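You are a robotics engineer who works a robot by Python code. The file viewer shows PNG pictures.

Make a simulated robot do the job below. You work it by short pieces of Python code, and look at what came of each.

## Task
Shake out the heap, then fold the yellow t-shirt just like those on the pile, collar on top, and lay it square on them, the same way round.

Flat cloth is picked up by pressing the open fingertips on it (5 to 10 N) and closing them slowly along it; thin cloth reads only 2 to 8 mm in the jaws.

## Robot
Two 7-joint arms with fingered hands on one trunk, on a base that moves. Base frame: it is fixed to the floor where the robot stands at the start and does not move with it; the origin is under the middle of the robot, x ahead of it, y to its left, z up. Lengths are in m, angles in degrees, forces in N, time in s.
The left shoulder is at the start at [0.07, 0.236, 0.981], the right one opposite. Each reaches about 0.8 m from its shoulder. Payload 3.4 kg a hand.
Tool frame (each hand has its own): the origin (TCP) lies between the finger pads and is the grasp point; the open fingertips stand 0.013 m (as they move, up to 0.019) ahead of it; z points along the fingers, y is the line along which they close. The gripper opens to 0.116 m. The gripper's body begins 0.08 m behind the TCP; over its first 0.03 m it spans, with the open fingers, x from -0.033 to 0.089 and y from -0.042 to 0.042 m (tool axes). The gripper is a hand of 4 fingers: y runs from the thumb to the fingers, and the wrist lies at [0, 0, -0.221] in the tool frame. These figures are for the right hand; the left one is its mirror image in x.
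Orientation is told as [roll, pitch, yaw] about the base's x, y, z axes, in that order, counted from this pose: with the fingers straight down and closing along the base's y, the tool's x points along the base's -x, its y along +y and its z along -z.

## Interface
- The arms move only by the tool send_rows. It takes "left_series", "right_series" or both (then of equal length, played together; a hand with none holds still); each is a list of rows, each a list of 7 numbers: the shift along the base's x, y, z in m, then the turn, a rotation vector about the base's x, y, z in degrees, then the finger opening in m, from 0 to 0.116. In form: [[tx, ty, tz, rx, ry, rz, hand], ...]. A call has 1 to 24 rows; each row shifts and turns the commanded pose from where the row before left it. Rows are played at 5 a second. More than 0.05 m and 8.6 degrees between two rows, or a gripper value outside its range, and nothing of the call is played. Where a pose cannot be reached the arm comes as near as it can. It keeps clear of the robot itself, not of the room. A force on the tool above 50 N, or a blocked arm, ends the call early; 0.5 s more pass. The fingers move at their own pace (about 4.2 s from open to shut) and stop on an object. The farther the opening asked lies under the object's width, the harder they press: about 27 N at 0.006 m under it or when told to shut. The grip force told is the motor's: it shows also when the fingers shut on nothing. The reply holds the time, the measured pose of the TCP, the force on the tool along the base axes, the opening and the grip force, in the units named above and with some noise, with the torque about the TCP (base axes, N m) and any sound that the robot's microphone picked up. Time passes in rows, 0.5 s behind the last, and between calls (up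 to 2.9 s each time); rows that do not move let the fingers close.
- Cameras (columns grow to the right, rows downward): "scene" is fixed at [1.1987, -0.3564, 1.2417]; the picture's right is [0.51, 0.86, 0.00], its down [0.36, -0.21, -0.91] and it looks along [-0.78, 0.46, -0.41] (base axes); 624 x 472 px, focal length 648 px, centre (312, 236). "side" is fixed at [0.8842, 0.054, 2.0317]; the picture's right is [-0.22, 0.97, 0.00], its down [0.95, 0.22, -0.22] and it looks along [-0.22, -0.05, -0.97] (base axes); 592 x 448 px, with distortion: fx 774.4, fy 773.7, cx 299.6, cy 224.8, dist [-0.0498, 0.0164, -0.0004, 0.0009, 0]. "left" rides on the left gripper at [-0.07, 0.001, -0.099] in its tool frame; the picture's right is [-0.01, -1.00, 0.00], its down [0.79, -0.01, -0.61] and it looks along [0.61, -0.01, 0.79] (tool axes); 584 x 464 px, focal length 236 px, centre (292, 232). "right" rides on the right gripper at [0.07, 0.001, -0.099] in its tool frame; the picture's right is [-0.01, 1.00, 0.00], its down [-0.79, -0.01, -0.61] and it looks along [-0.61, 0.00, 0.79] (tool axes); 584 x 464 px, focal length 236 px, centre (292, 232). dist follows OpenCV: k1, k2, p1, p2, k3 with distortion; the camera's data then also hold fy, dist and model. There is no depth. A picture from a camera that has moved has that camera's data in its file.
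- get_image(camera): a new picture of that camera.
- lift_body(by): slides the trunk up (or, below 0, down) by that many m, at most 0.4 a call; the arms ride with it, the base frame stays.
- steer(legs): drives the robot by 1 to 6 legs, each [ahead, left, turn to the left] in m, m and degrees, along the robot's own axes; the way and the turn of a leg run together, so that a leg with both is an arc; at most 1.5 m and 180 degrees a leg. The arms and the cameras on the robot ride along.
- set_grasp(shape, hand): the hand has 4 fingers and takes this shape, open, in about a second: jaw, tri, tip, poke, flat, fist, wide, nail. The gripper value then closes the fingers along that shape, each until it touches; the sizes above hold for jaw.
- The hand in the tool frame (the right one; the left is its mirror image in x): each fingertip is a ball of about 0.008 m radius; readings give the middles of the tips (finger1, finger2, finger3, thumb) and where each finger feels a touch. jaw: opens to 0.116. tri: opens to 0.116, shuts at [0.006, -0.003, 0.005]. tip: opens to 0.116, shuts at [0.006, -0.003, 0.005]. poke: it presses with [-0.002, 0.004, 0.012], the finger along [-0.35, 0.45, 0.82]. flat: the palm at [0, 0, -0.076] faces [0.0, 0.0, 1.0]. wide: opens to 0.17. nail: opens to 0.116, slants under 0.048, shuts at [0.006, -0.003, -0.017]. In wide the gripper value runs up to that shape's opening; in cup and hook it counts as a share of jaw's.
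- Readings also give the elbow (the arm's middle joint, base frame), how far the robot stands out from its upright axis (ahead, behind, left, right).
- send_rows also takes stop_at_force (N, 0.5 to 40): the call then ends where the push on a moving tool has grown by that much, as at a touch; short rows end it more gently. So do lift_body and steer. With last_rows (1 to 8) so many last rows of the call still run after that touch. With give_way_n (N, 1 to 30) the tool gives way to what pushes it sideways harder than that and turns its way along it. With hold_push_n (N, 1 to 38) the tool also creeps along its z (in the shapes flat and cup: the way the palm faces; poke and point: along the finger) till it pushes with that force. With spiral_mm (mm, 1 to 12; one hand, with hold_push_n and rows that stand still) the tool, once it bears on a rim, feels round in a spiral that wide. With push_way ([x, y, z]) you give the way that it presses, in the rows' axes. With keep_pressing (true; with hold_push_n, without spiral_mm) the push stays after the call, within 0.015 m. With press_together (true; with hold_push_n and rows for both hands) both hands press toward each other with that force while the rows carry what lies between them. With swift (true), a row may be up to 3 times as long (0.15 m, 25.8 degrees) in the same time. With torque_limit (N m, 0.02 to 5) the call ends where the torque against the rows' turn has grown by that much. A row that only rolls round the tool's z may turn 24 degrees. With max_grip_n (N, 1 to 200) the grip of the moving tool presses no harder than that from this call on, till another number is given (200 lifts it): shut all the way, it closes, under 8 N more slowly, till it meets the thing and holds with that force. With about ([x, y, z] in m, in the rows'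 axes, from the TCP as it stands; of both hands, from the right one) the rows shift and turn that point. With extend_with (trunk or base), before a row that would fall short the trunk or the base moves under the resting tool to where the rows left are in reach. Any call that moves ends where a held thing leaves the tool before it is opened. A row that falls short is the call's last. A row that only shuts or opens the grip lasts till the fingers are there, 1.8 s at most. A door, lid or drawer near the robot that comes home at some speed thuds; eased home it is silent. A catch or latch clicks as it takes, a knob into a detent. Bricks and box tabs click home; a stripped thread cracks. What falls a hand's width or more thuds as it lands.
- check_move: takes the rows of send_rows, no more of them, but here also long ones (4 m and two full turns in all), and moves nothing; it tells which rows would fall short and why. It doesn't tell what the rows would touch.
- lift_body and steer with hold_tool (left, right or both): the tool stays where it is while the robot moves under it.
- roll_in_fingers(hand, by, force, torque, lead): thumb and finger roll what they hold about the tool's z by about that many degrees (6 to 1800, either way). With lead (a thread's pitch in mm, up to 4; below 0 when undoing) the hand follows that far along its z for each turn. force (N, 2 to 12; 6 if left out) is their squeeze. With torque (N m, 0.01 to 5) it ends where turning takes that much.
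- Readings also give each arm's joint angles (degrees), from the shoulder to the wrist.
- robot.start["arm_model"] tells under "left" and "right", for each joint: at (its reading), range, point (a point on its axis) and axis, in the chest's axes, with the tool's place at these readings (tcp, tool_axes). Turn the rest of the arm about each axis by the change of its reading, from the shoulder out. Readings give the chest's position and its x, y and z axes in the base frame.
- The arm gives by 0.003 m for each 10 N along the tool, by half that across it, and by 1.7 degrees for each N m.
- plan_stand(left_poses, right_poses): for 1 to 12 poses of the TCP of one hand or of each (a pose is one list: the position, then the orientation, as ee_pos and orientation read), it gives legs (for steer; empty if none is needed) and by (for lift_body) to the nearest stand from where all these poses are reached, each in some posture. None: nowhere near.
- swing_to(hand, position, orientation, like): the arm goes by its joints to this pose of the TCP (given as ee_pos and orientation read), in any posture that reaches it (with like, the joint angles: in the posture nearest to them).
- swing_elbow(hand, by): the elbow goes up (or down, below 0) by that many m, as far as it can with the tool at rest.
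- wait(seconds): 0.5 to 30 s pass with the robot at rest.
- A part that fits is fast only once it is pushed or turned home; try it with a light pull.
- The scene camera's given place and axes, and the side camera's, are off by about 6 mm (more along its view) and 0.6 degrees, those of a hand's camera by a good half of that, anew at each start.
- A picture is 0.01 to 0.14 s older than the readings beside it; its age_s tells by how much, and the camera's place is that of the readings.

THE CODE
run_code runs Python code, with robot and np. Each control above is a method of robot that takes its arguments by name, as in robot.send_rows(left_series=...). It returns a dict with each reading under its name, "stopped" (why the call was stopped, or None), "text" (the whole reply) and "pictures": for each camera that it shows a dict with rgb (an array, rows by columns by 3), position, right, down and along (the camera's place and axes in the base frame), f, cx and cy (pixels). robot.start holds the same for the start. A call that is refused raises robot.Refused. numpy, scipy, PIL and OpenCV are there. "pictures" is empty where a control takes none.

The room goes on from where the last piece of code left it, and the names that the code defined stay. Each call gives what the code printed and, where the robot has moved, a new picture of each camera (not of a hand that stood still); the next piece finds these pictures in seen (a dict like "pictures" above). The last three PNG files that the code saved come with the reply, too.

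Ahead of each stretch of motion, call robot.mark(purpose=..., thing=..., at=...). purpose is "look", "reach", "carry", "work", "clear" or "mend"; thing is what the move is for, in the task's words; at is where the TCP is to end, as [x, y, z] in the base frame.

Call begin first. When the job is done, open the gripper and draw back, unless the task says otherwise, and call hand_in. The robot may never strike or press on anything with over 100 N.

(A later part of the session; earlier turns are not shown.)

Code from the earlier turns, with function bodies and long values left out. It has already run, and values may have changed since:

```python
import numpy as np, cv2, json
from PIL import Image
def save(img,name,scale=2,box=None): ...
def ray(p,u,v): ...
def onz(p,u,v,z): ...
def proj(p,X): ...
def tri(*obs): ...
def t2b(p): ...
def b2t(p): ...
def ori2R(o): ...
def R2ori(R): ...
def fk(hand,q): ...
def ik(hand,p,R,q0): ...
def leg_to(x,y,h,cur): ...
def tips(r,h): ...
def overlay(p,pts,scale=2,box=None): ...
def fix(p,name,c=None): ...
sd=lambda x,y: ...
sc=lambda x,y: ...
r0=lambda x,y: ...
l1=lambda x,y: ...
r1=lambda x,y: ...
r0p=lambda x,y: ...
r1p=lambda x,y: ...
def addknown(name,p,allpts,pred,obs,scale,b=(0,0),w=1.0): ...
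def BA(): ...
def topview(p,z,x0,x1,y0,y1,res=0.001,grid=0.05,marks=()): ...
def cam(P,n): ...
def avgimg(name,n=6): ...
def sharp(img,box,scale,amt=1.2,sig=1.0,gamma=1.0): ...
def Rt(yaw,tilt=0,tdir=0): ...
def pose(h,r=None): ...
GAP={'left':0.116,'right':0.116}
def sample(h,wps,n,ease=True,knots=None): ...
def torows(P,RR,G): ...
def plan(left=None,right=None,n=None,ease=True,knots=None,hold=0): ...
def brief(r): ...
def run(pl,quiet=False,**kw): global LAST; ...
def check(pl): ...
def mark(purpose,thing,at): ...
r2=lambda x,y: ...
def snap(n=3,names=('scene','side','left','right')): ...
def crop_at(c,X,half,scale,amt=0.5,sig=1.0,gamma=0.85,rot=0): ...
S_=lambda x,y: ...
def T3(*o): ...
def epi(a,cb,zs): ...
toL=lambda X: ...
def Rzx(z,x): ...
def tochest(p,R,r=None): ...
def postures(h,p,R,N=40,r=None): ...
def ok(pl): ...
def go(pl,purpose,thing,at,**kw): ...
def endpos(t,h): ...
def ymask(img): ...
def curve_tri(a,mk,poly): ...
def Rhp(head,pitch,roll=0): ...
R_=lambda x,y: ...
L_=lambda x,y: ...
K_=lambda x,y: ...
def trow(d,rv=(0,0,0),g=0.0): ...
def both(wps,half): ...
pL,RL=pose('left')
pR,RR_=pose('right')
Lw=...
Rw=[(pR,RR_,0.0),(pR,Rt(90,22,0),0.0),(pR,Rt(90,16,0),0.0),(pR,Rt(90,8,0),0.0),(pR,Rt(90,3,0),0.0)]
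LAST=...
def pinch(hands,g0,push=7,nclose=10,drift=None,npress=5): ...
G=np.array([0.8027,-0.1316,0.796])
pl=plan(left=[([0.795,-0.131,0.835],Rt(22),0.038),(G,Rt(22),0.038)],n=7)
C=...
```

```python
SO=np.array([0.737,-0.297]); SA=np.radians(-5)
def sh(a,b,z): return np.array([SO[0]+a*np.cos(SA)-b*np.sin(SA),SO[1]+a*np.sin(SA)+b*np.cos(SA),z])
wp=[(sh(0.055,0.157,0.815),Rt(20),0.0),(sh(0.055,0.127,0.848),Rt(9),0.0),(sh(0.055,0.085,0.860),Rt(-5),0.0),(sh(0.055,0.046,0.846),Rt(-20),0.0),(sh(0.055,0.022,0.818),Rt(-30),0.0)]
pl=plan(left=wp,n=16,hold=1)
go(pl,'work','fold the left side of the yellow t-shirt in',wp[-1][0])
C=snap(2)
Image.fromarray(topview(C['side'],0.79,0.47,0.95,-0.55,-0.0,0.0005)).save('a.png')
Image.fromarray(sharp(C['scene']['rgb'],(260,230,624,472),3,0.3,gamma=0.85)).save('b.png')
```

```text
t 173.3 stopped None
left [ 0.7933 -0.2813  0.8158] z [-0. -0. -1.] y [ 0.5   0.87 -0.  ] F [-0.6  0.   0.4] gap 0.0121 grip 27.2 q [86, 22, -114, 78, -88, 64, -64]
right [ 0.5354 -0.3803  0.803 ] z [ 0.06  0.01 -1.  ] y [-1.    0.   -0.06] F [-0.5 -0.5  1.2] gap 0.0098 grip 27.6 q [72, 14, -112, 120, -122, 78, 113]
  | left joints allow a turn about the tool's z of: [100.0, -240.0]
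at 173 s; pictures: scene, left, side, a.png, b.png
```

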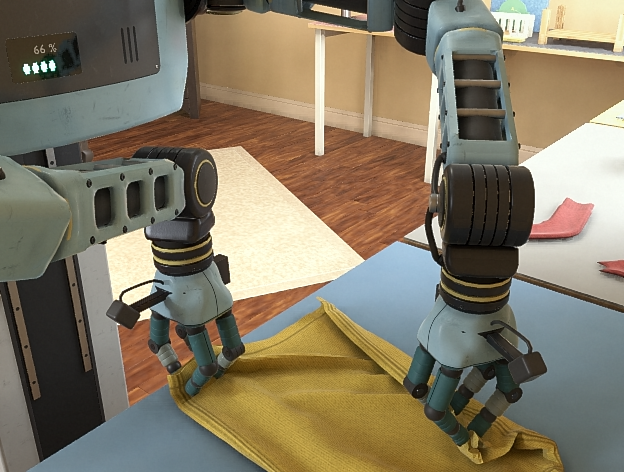

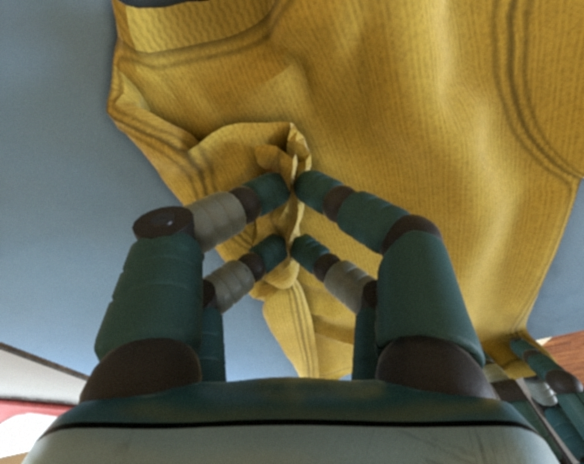

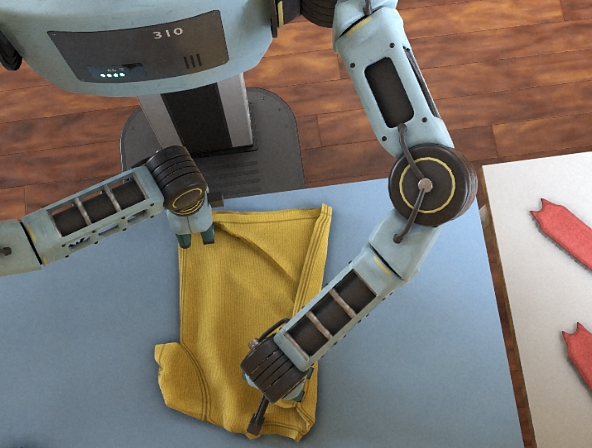

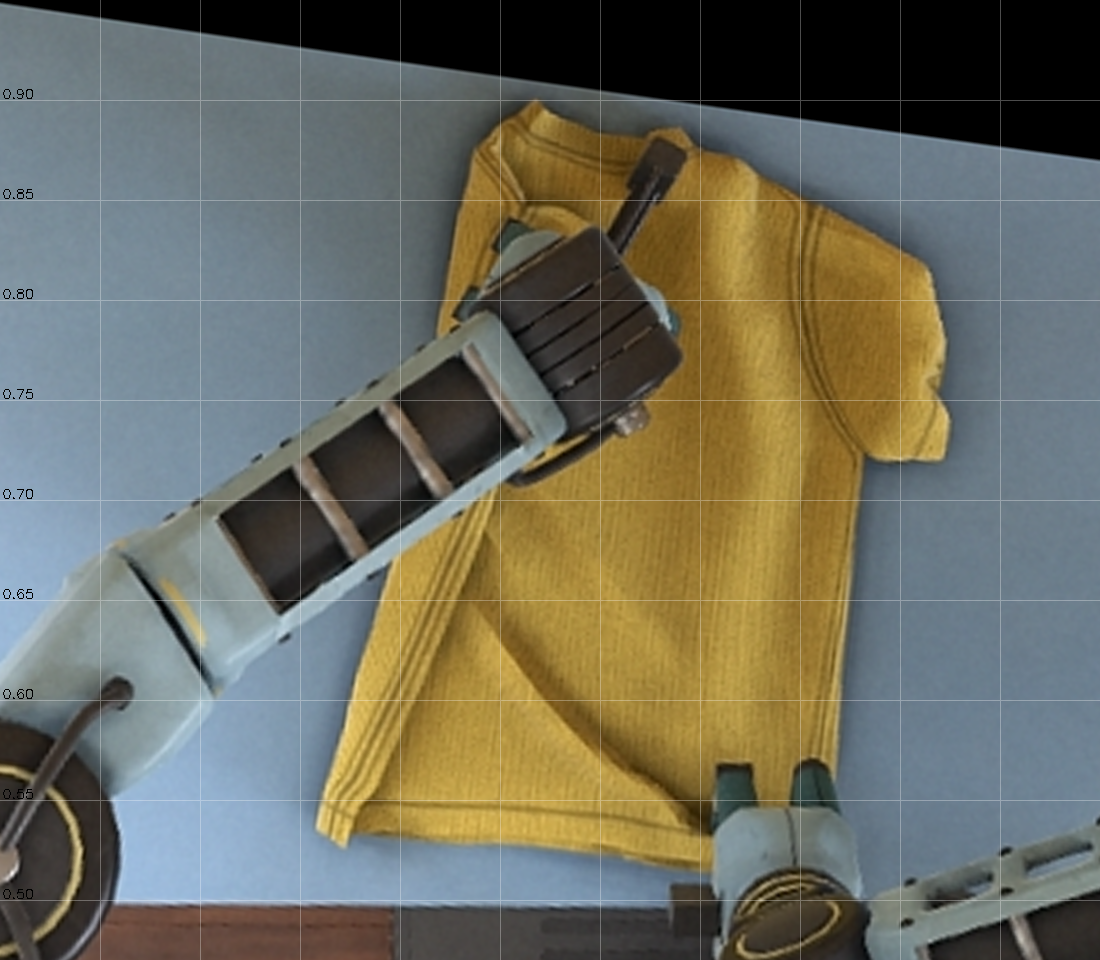

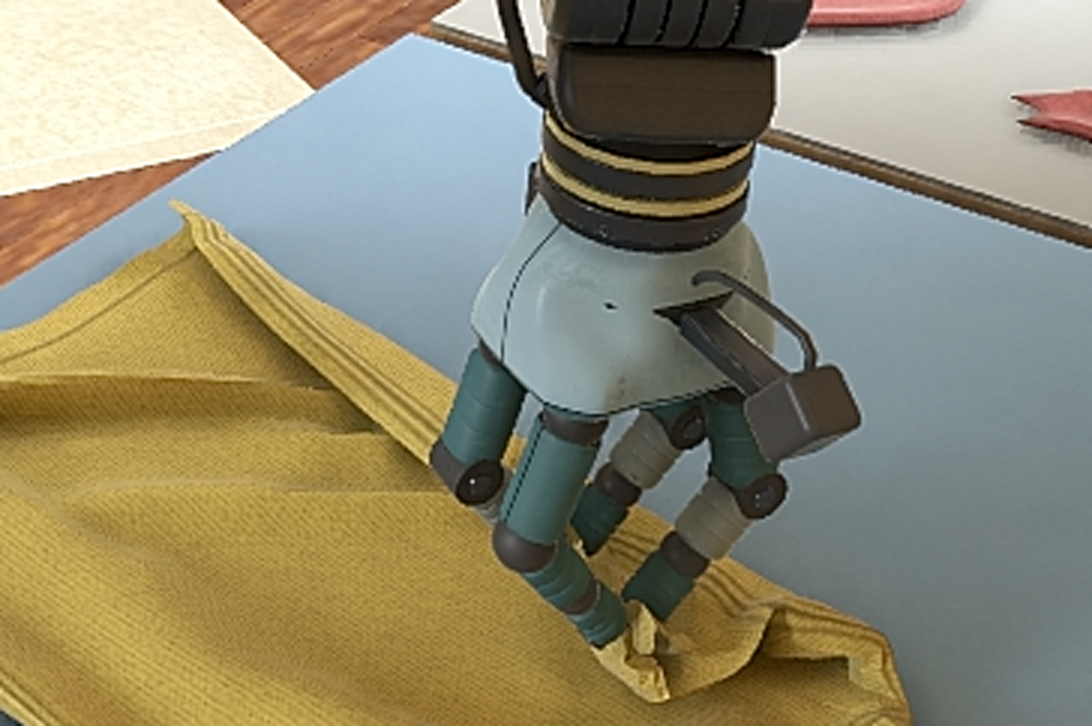

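```python
p0=pose('left')[0]; yv=np.array([-0.5,-0.866,0])
wp=[(p0+[0,0,-0.006],Rt(-30),0.0),(p0+[0,0,-0.006]+0.004*yv,Rt(-30),0.026),(p0+[0,0,-0.003]+0.028*yv,Rt(-30),0.03),(p0+[0,0,0.04]+0.045*yv,Rt(-28),0.034),([0.66,-0.24,0.885],Rt(-20),0.04),([0.565,-0.18,0.87],Rt(-12),0.04)]
pl=plan(left=wp,n=21,ease=False,knots=[0.08,0.3,0.44,0.58,0.8,1.0])
go(pl,'reach','left hem corner of the yellow t-shirt',wp[-1][0])
C=snap(2)
Image.fromarray(topview(C['side'],0.79,0.47,0.95,-0.55,-0.0,0.0005)).save('a.png')
Image.fromarray(sharp(C['scene']['rgb'],(260,230,624,472),3,0.3,gamma=0.85)).save('b.png')
```

```text
t 178.1 stopped None
left [ 0.5659 -0.1794  0.8705] z [ 0.  0. -1.] y [0.21 0.98 0.  ] F [-0.3 -0.1  0. ] gap 0.0386 grip 0.1 q [97, 67, -125, 143, -112, 72, -23]
right [ 0.5356 -0.3799  0.803 ] z [ 0.06  0.01 -1.  ] y [-1.    0.   -0.06] F [ 0.3 -0.6  1.1] gap 0.0098 grip 27.3 q [72, 14, -112, 119, -122, 78, 113]
  | left joints allow a turn about the tool's z of: [150.0, -200.0]
at 178 s; pictures: scene, left, side, a.png, b.png
```

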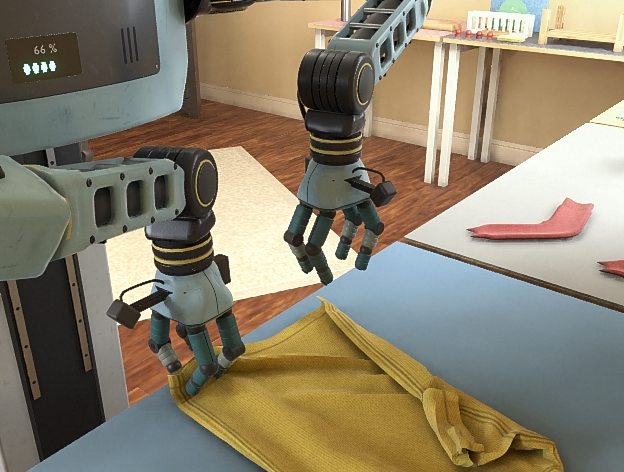

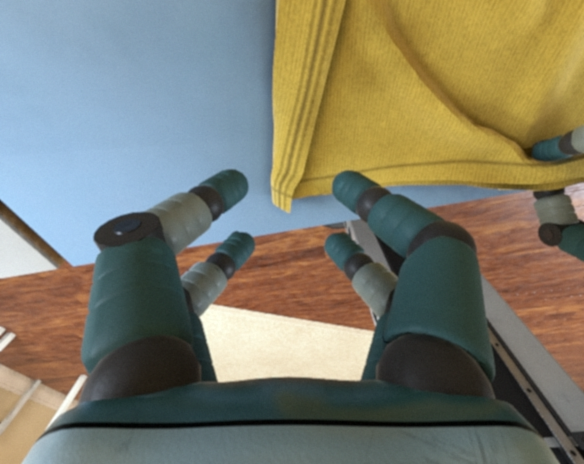

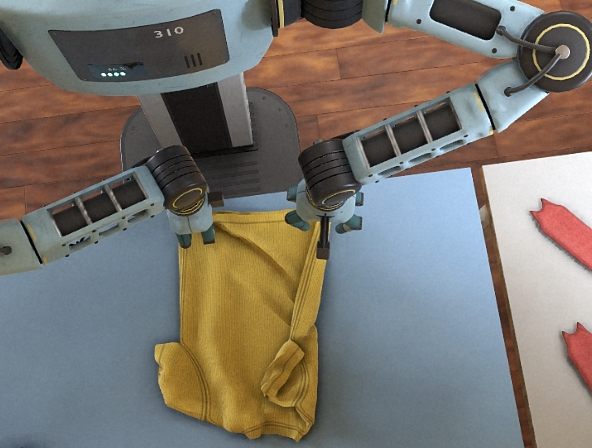

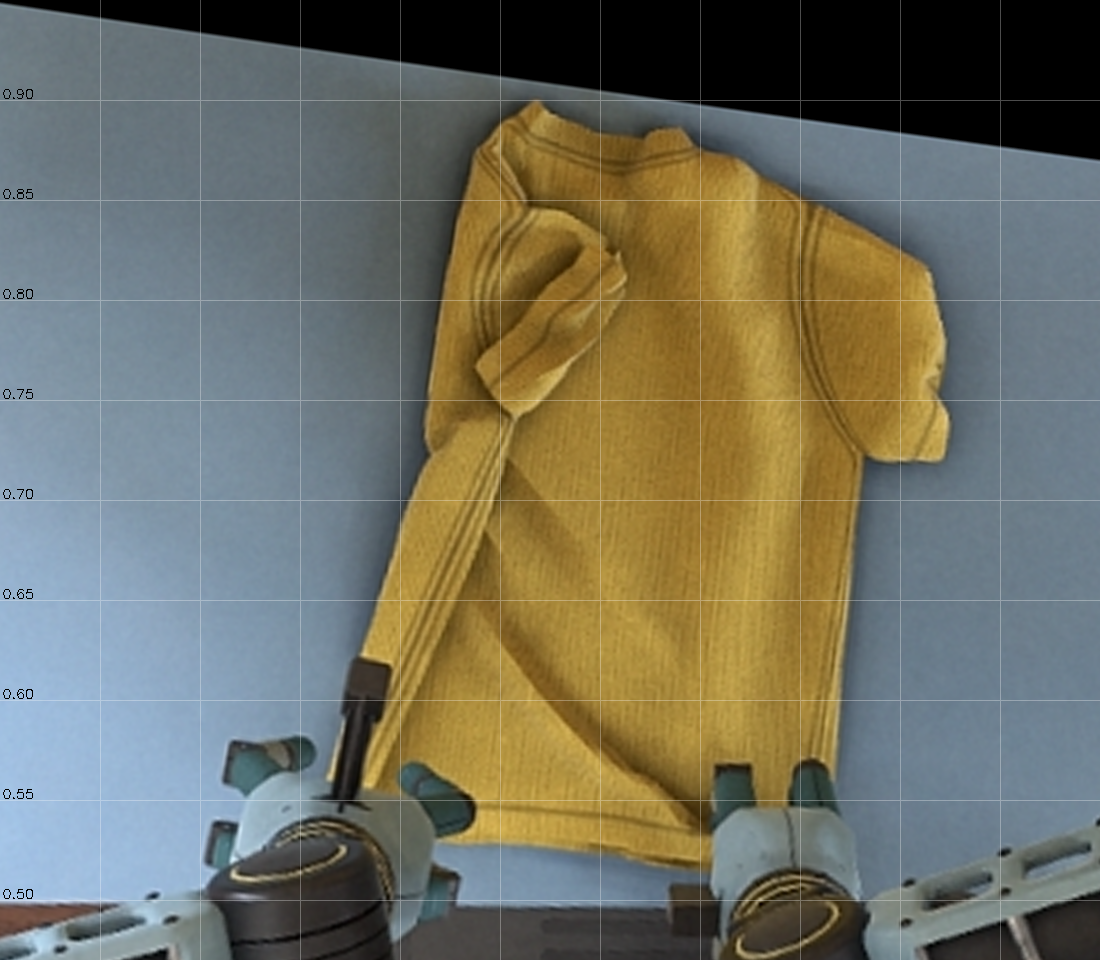

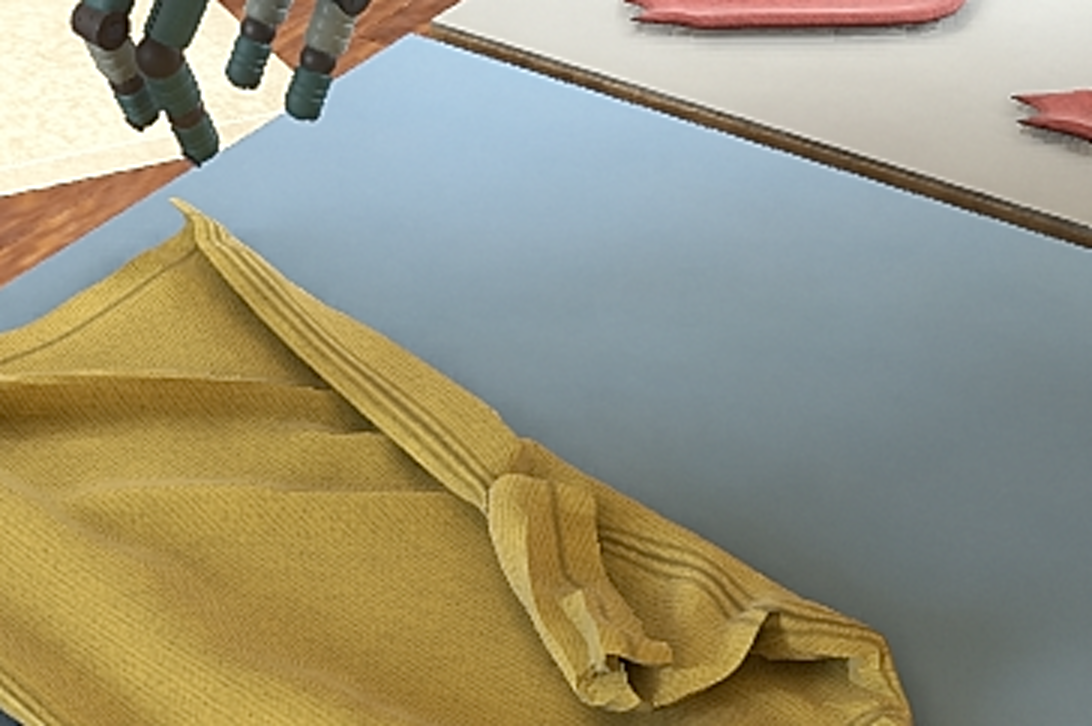

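```python
Image.fromarray(sharp(C['left']['rgb'],(240,60,360,230),6,1.5,1.3)).save('a.png')
Image.fromarray(sharp(C['scene']['rgb'],(295,280,405,370),9,0.3,gamma=0.85)).save('b.png')
K_=lambda x,y:(C['scene'],260+x/3,230+y/3)
L0=lambda x,y:(C['left'],x,y)
print(T3(L0(290,212),K_(172,198)))
seamL=[(291,210),(300,180),(312,140),(328,70),(346,0)]
for q in [(195,235),(225,275),(270,320),(330,380)]: print(curve_tri(K_(*q),L0,seamL))
```

```text
(array([ 0.5324, -0.1718,  0.8052]), array([0., 0.]))
(array([ 0.5546, -0.1838,  0.8004]), 0.0)
(array([ 0.5813, -0.1974,  0.7975]), 0.0001)
(array([ 0.6147, -0.2113,  0.7964]), 0.0002)
(array([ 0.6522, -0.2265,  0.7926]), 0.0017)
at 178 s; pictures: a.png, b.png
```

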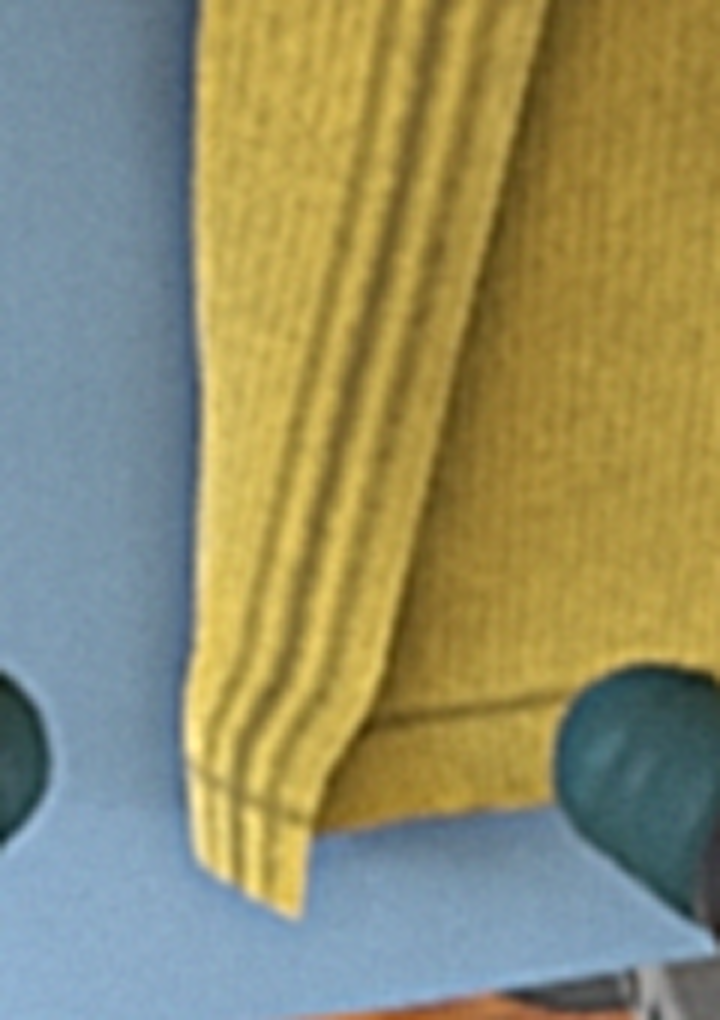

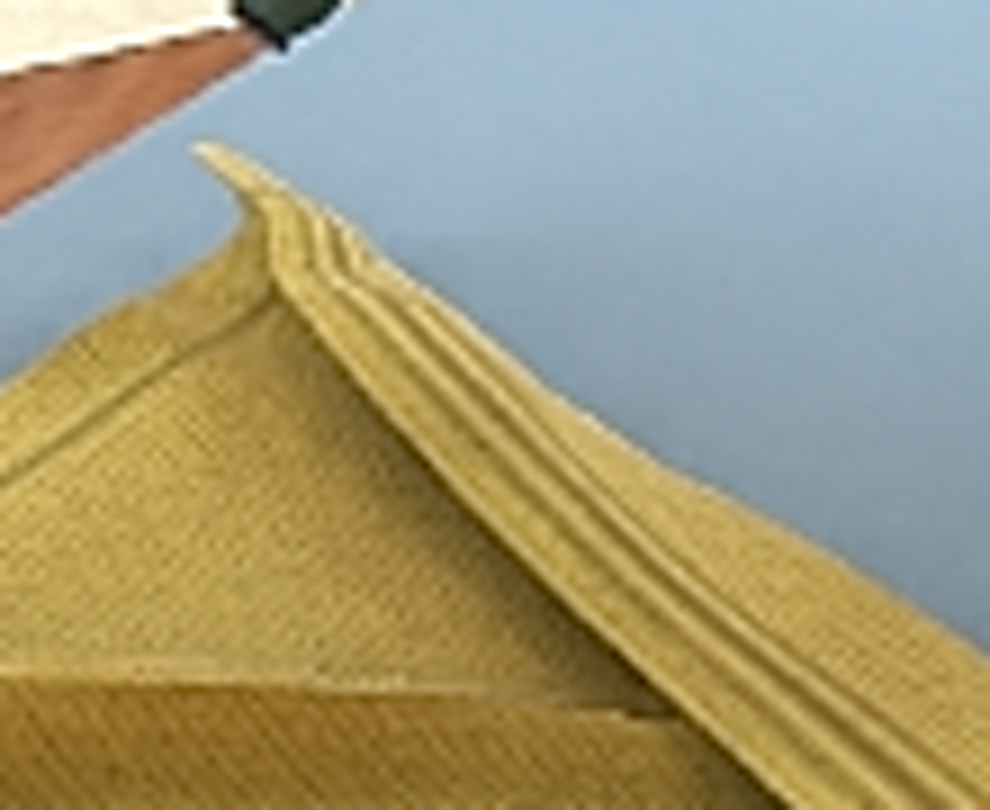

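```python
yv=np.array([0.309,0.951,0]); Gc=np.array([0.564,-0.1725,0.799]); G0=Gc-0.013*yv
pl=plan(left=[(G0+[0,0,0.03],Rt(-17),0.036),(G0,Rt(-18),0.034)],n=6)
n=7
pl['left_series']+=[trow(0.013*yv/n,g=g) for g in np.linspace(0.034,0,n+1)[1:]]+[trow((0,0,0))]*1
go(pl,'reach','left hem corner of the yellow t-shirt',Gc)
print(LAST['left_fingertips'])
C=snap(2)
Image.fromarray(sharp(C['left']['rgb'],(170,90,420,300),4,2.0,1.3)).save('a.png')
Image.fromarray(sharp(C['scene']['rgb'],(275,250,405,370),8,0.3,gamma=0.85)).save('b.png')
```

```text
t 181.1 stopped None
left [ 0.5634 -0.1729  0.7992] z [-0.01  0.   -1.  ] y [0.31 0.95 0.  ] F [-1.1 -0.1 -0.3] gap 0.0157 grip 27.4 q [82, 64, -125, 135, -124, 65, -28]
right [ 0.5355 -0.3799  0.8029] z [ 0.06  0.01 -1.  ] y [-1.    0.   -0.06] F [ 0.3 -0.3  0.7] gap 0.0098 grip 27.8 q [72, 14, -112, 119, -122, 78, 113]
  | left joints allow a turn about the tool's z of: [150.0, -210.0]
[[-0.0191, 0.0059, 0.0001], [0.0192, 0.0081, 0.0012], [0.0185, -0.0078, 0.0009], [-0.0188, -0.0095, 0.0008]]
at 182 s; pictures: scene, left, side, a.png, b.png
```

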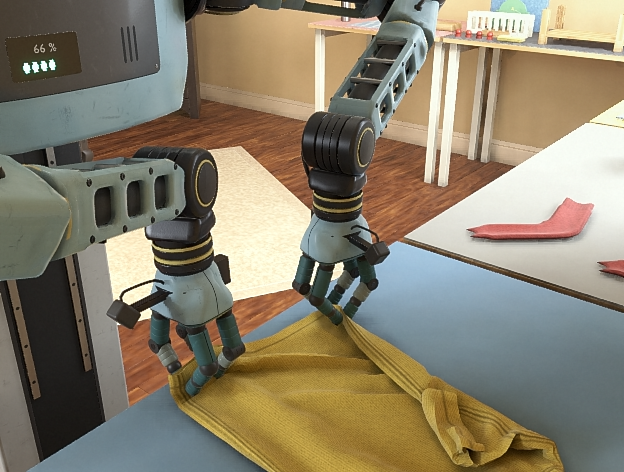

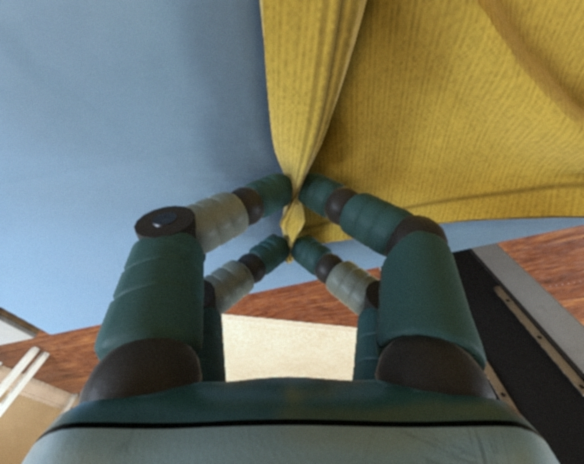

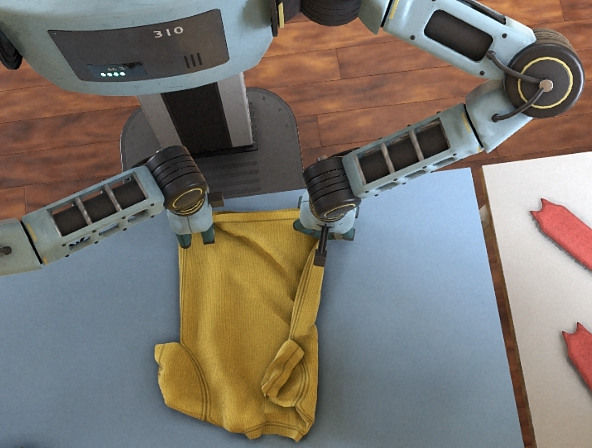

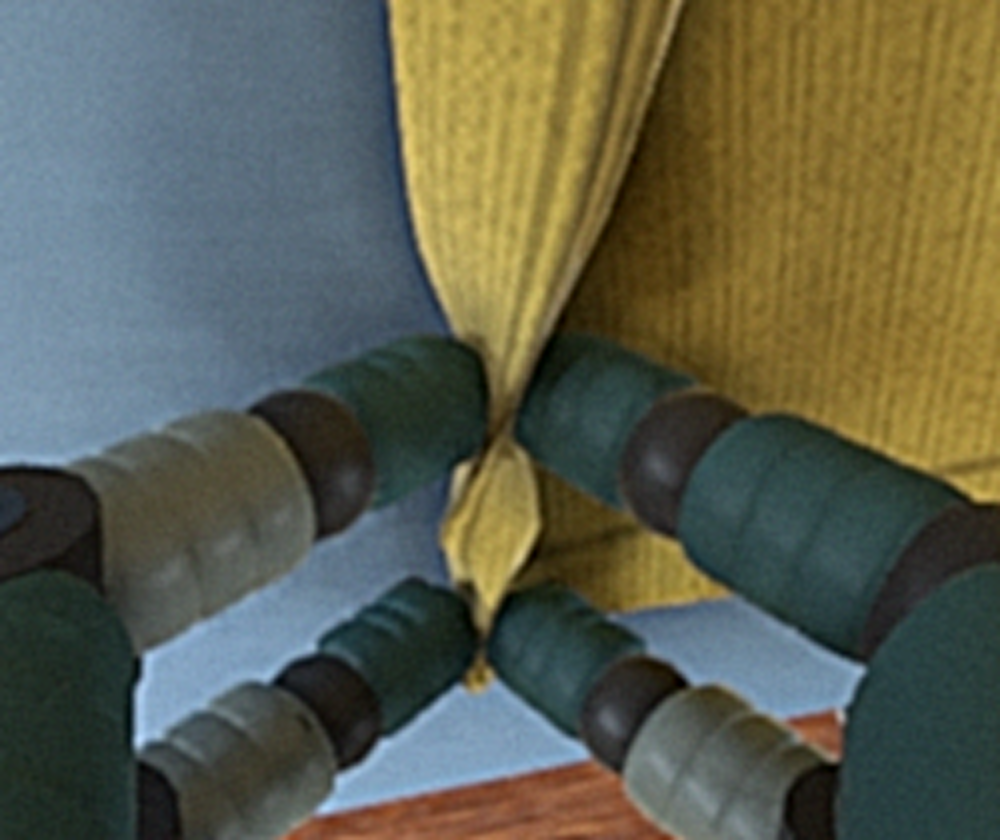

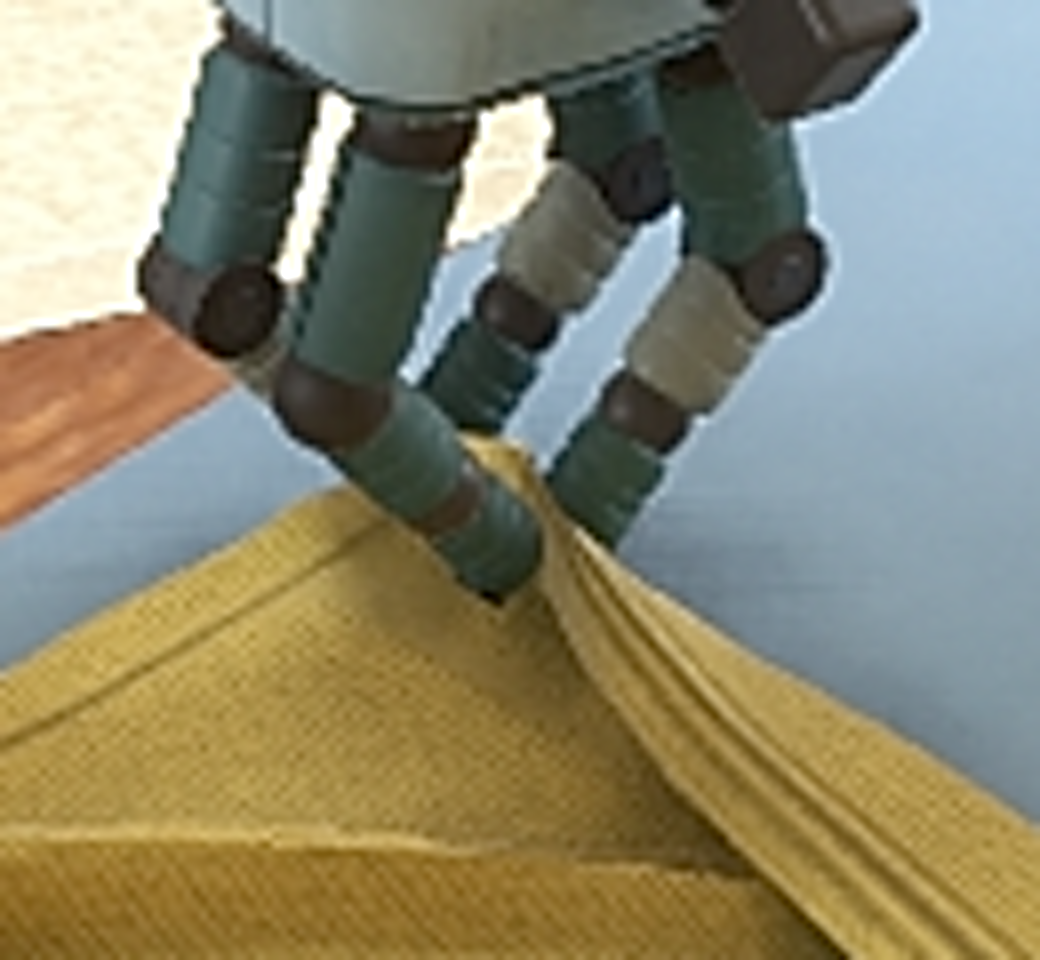

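```python
wp=[([0.561,-0.178,0.816],Rt(-15),0.0),([0.558,-0.200,0.826],Rt(-10),0.0),([0.556,-0.226,0.807],Rt(-6),0.0)]
go(plan(left=wp,n=9,hold=1),'work','fold the left hem corner of the yellow t-shirt in',wp[-1][0])
C=snap(2)
Image.fromarray(topview(C['side'],0.79,0.47,0.95,-0.55,-0.0,0.0005)).save('a.png')
Image.fromarray(topview(C['left'],0.79,0.48,0.68,-0.35,-0.12,0.00025,grid=0.025)).save('b.png')
```

```text
t 184.5 stopped None
left [ 0.5561 -0.2252  0.8068] z [ 0. -0. -1.] y [ 0.11  0.99 -0.  ] F [-0.8  0.6  0.2] gap 0.0156 grip 27.0 q [78, 53, -119, 135, -124, 70, -5]
right [ 0.5354 -0.38    0.803 ] z [ 0.06  0.01 -1.  ] y [-1.    0.   -0.06] F [ 0.2 -0.4  0.9] gap 0.0098 grip 26.9 q [72, 14, -112, 119, -122, 78, 113]
  | left joints allow a turn about the tool's z of: [180.0, -190.0]
at 185 s; pictures: scene, left, side, a.png, b.png
```

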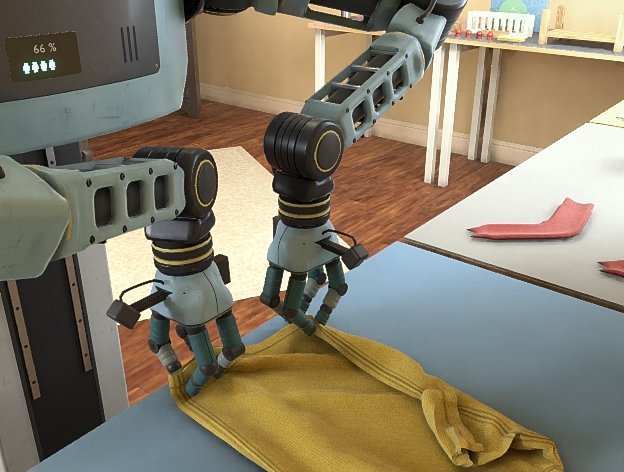

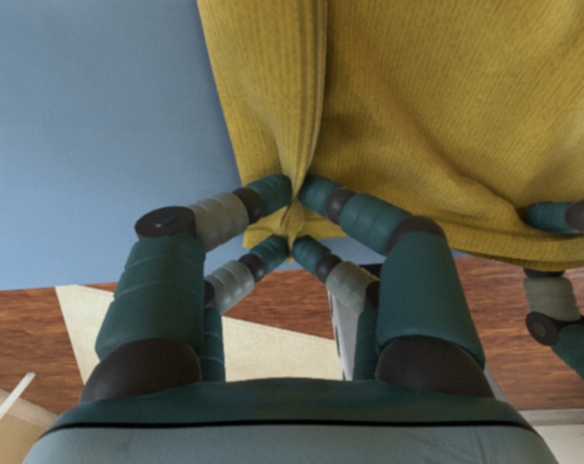

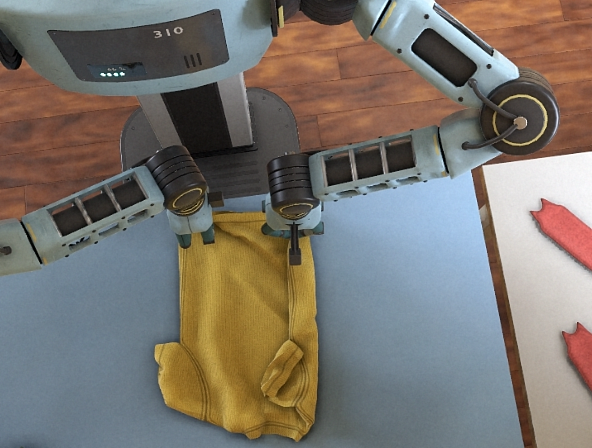

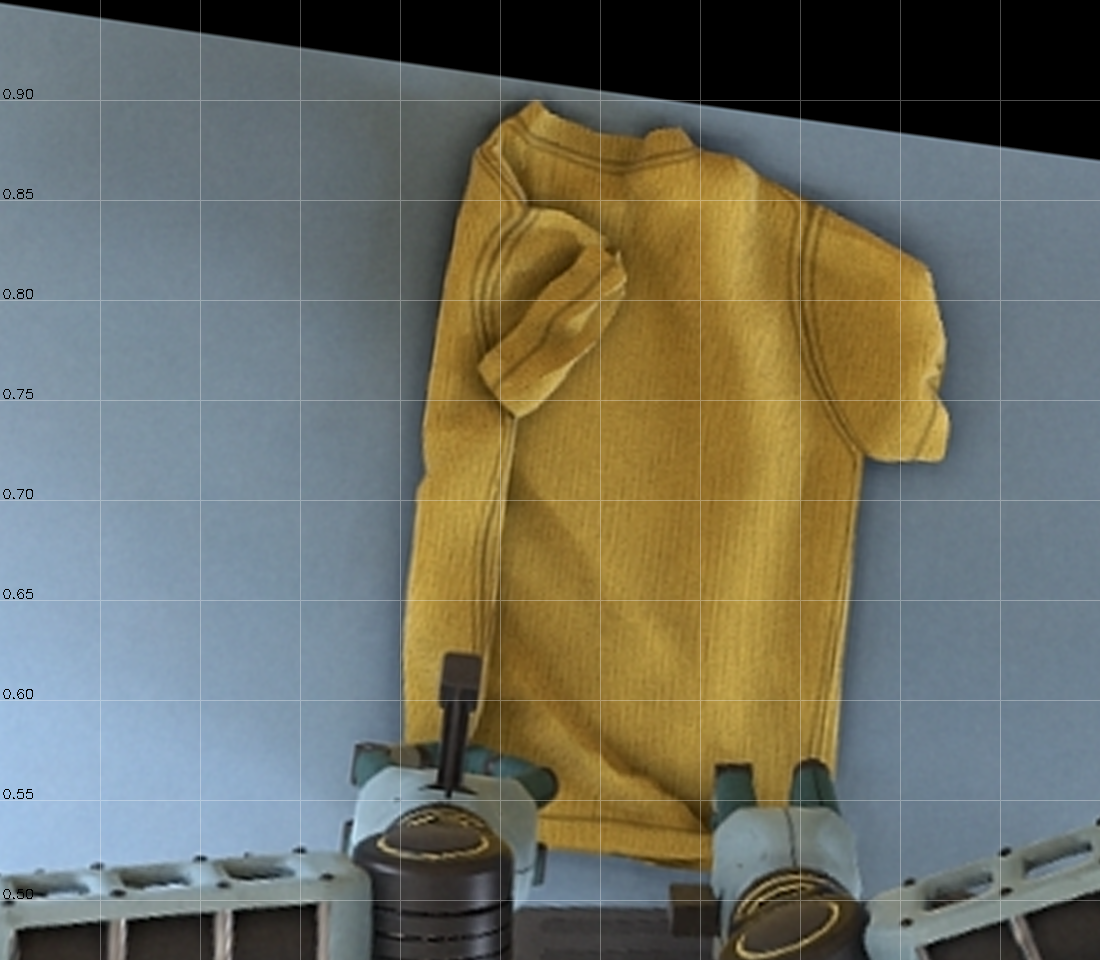

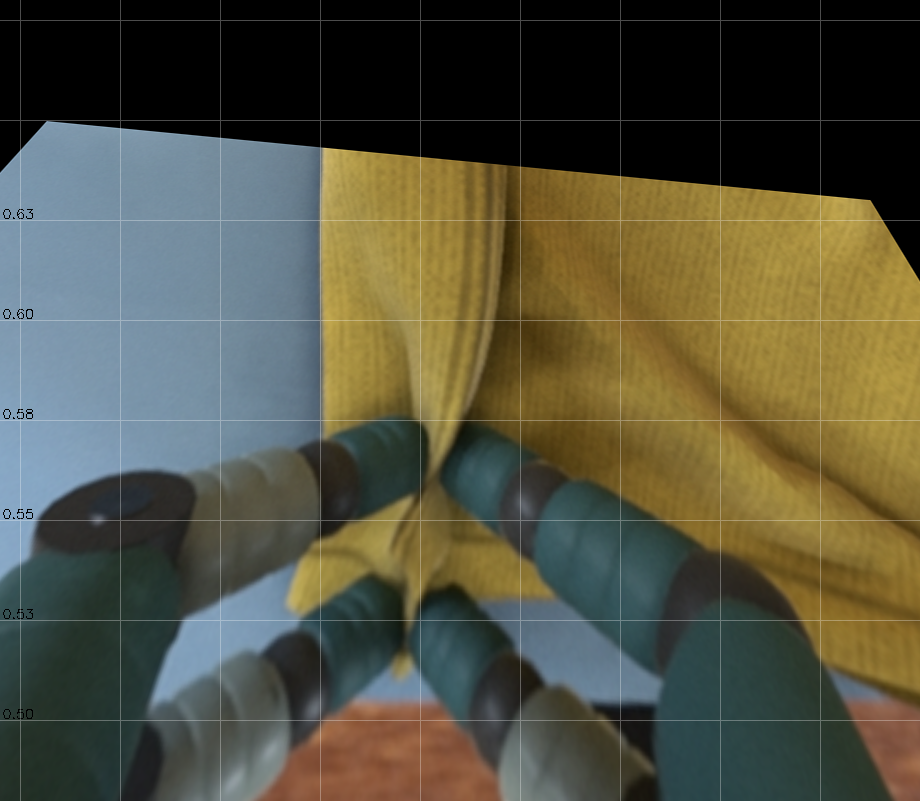

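```python
p0=pose('left')[0]; yv=np.array([-0.1,-0.995,0])
wp=[(p0+[0,0,-0.003],Rt(-6),0.004),(p0+[0,0,-0.004]+0.004*yv,Rt(-6),0.024),(p0+[0,0,-0.003]+0.026*yv,Rt(-6),0.026),(p0+[0.01,0,0.04]+0.036*yv,Rt(-8),0.026),([0.69,-0.255,0.875],Rt(-24),0.026),([0.79,-0.245,0.858],Rt(-38),0.026)]
pl=plan(left=wp,n=20,ease=False,knots=[0.08,0.28,0.42,0.56,0.78,1.0])
go(pl,'reach','turned-back left cuff of the yellow t-shirt',wp[-1][0])
C=snap(2)
Image.fromarray(topview(C['side'],0.79,0.47,0.95,-0.55,-0.0,0.0005)).save('a.png')
Image.fromarray(sharp(C['scene']['rgb'],(380,350,580,472),6,0.3,gamma=0.85)).save('b.png')
Image.fromarray(sharp(C['left']['rgb'],(200,20,460,260),4,2.0,1.3)).save('c.png')
```

```text
t 189.1 stopped None
left [ 0.7899 -0.2453  0.8578] z [ 0.  0. -1.] y [0.61 0.79 0.  ] F [-1.2 -1.   0.8] gap 0.0262 grip 0.0 q [86, 33, -105, 87, -93, 72, -73]
right [ 0.5353 -0.3801  0.803 ] z [ 0.06  0.01 -1.  ] y [-1.    0.   -0.06] F [ 0.1 -0.5  0.6] gap 0.0098 grip 27.0 q [72, 14, -112, 120, -122, 78, 113]
  | left joints allow a turn about the tool's z of: [90.0, -240.0]
at 192 s; pictures: scene, left, side, a.png, b.png, c.png
```

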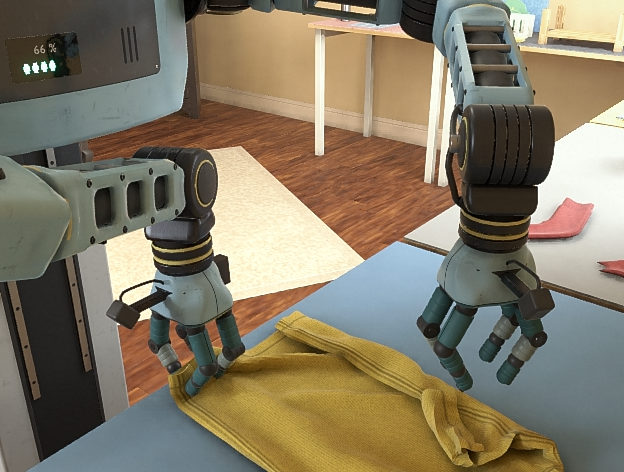

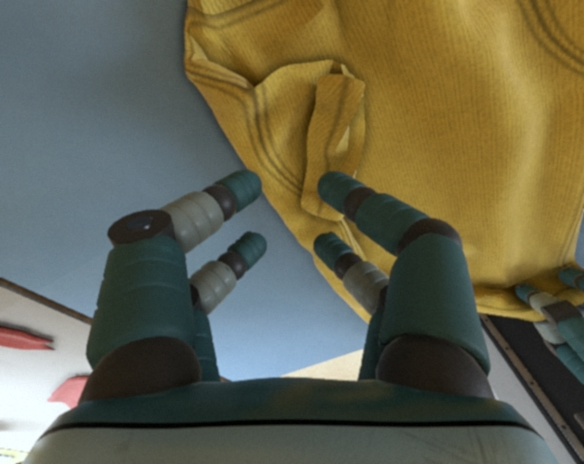

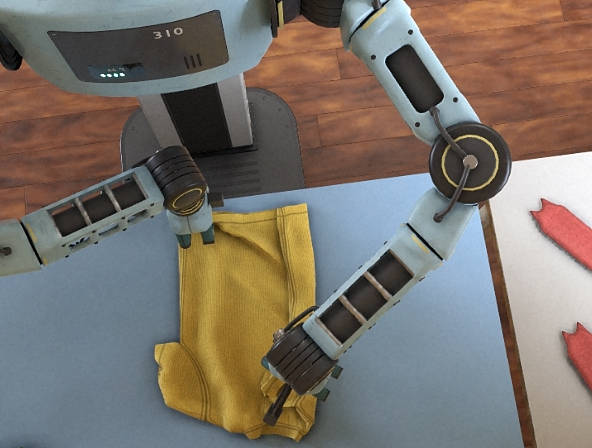

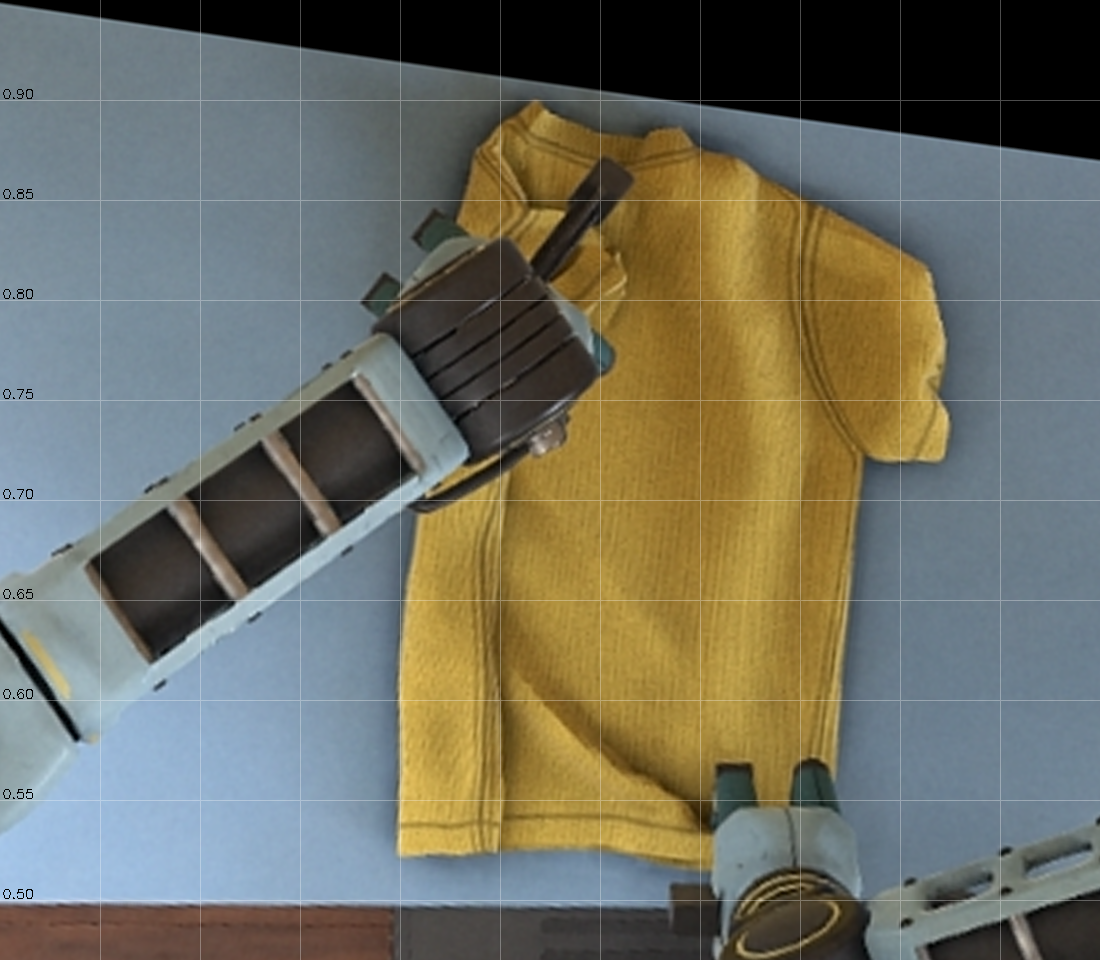

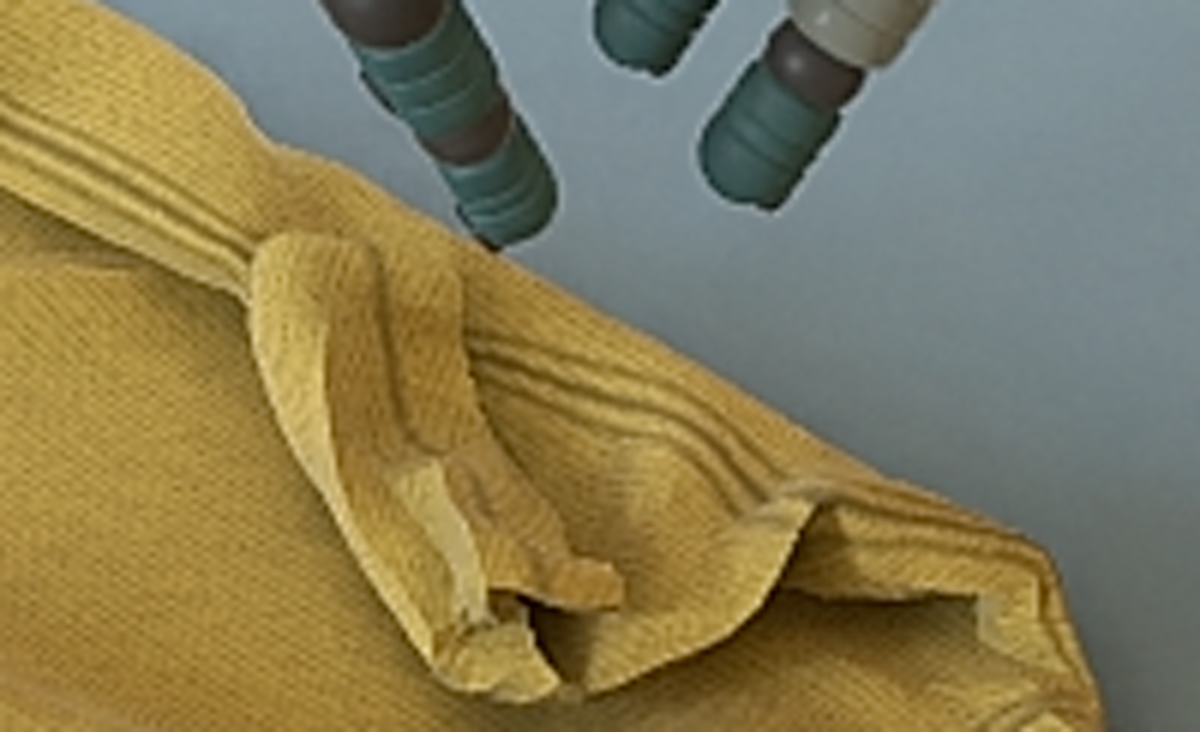

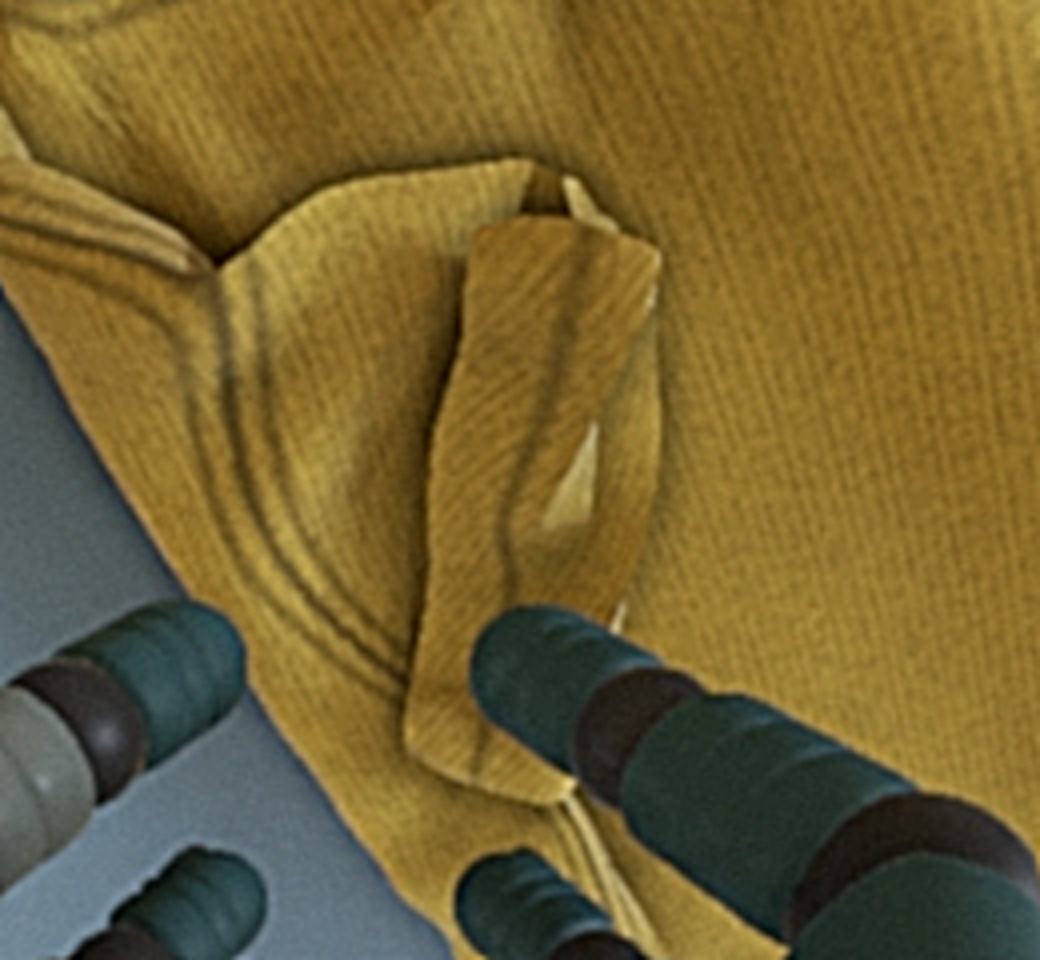

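```python
L_=lambda x,y:(C['left'],200+x/4,20+y/4)
K_=lambda x,y:(C['scene'],380+x/6,350+y/6)
print('near corner',T3(L_(405,745),K_(460,275)))
print('far corner',T3(L_(478,228),K_(622,600)))
print('shoulder pt',T3(L_(215,272),K_(815,492)))
print('armpit',T3(L_(570,795),K_(250,280)))
print('sleeve top',T3(L_(528,160),K_(585,690)))
print('tri',T3(L_(598,425),K_(470,560)))
edgeL=[(405,745),(415,650),(428,560),(432,450),(460,350),(470,240)]
for q in [(468,370),(500,440),(560,515)]: print('edge',curve_tri(K_(*q),L_,edgeL))
seamL=[(225,280),(228,400),(250,520),(310,610),(405,680)]
for q in [(480,345),(580,400),(680,420),(760,490)]: print('seam',curve_tri(K_(*q),L_,seamL))
```

```text
near corner (array([ 0.7696, -0.2381,  0.8035]), array([0.0014, 0.0014]))
far corner (array([ 0.828 , -0.2939,  0.8038]), array([0.0004, 0.0004]))
shoulder pt (array([ 0.8455, -0.2638,  0.8142]), array([0.0008, 0.0008]))
armpit (array([ 0.7388, -0.2567,  0.7994]), array([0.002, 0.002]))
sleeve top (array([ 0.8288, -0.3044,  0.7935]), array([0.001, 0.001]))
tri (array([ 0.7986, -0.2944,  0.7984]), array([0.0039, 0.0039]))
edge (array([ 0.7788, -0.2485,  0.793 ]), 0.0)
edge (array([ 0.7908, -0.2599,  0.792 ]), 0.0001)
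edge (array([ 0.808 , -0.2734,  0.7951]), 0.0)
seam (array([ 0.7779, -0.2426,  0.7941]), 0.0)
seam (array([ 0.794 , -0.2353,  0.7859]), 0.0001)
seam (array([ 0.8133, -0.2398,  0.7951]), 0.0001)
seam (array([ 0.8317, -0.25  ,  0.7974]), 0.0)
at 192 s; pictures: none, as the robot has not moved
```

```python
pR,RR_=pose('right'); pL,RL=pose('left')
for tl in (12,6,2):
    Rw=[(pR+[-0.002,0,0],Rt(90,3,0),0.024),(pR+[-0.028,0,0.001],Rt(90,tl,0),0.026),([0.512,-0.385,0.85],Rt(105,tl/2,0),0.03),([0.545,-0.395,0.872],Rt(184),0.036)]
    Lw=[([0.792,-0.30,0.862],Rt(-30),0.03),([0.79,-0.35,0.862],Rt(-22),0.032),([0.787,-0.40,0.86],Rt(-14),0.034),([0.783,-0.452,0.848],Rt(-3),0.036)]
    pl=plan(left=Lw,right=Rw,n=21,ease=False,knots=[0.2,0.36,0.52,1.0])
    o,t=ok(pl); print(tl,len(pl['left_series']),t[:160])
    if o: break
go(pl,'reach','right sleeve of the yellow t-shirt',Lw[-1][0])
C=snap(2)
Image.fromarray(topview(C['side'],0.79,0.47,0.95,-0.55,-0.0,0.0005)).save('a.png')
Image.fromarray(topview(C['left'],0.79,0.68,0.9,-0.52,-0.3,0.00025,grid=0.025)).save('b.png')
```

```text
12 21 every row is in reach
t 200.7 stopped None
left [ 0.7833 -0.4519  0.8483] z [-0.01  0.   -1.  ] y [0.06 1.   0.  ] F [-0.6 -0.2  0.3] gap 0.0352 grip 0.1 q [80, -6, -102, 55, -92, 76, -32]
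right [ 0.5454 -0.3956  0.8722] z [-0.  0. -1.] y [ 0.07 -1.   -0.  ] F [-0.3  0.   0. ] gap 0.0346 grip 0.1 q [92, 16, -112, 126, -102, 72, 18]
  | left joints allow a turn about the tool's z of: [140.0, -200.0]
  | right joints allow a turn about the tool's z of: [160.0, -190.0]
at 201 s; pictures: scene, right, left, side, a.png, b.png
```

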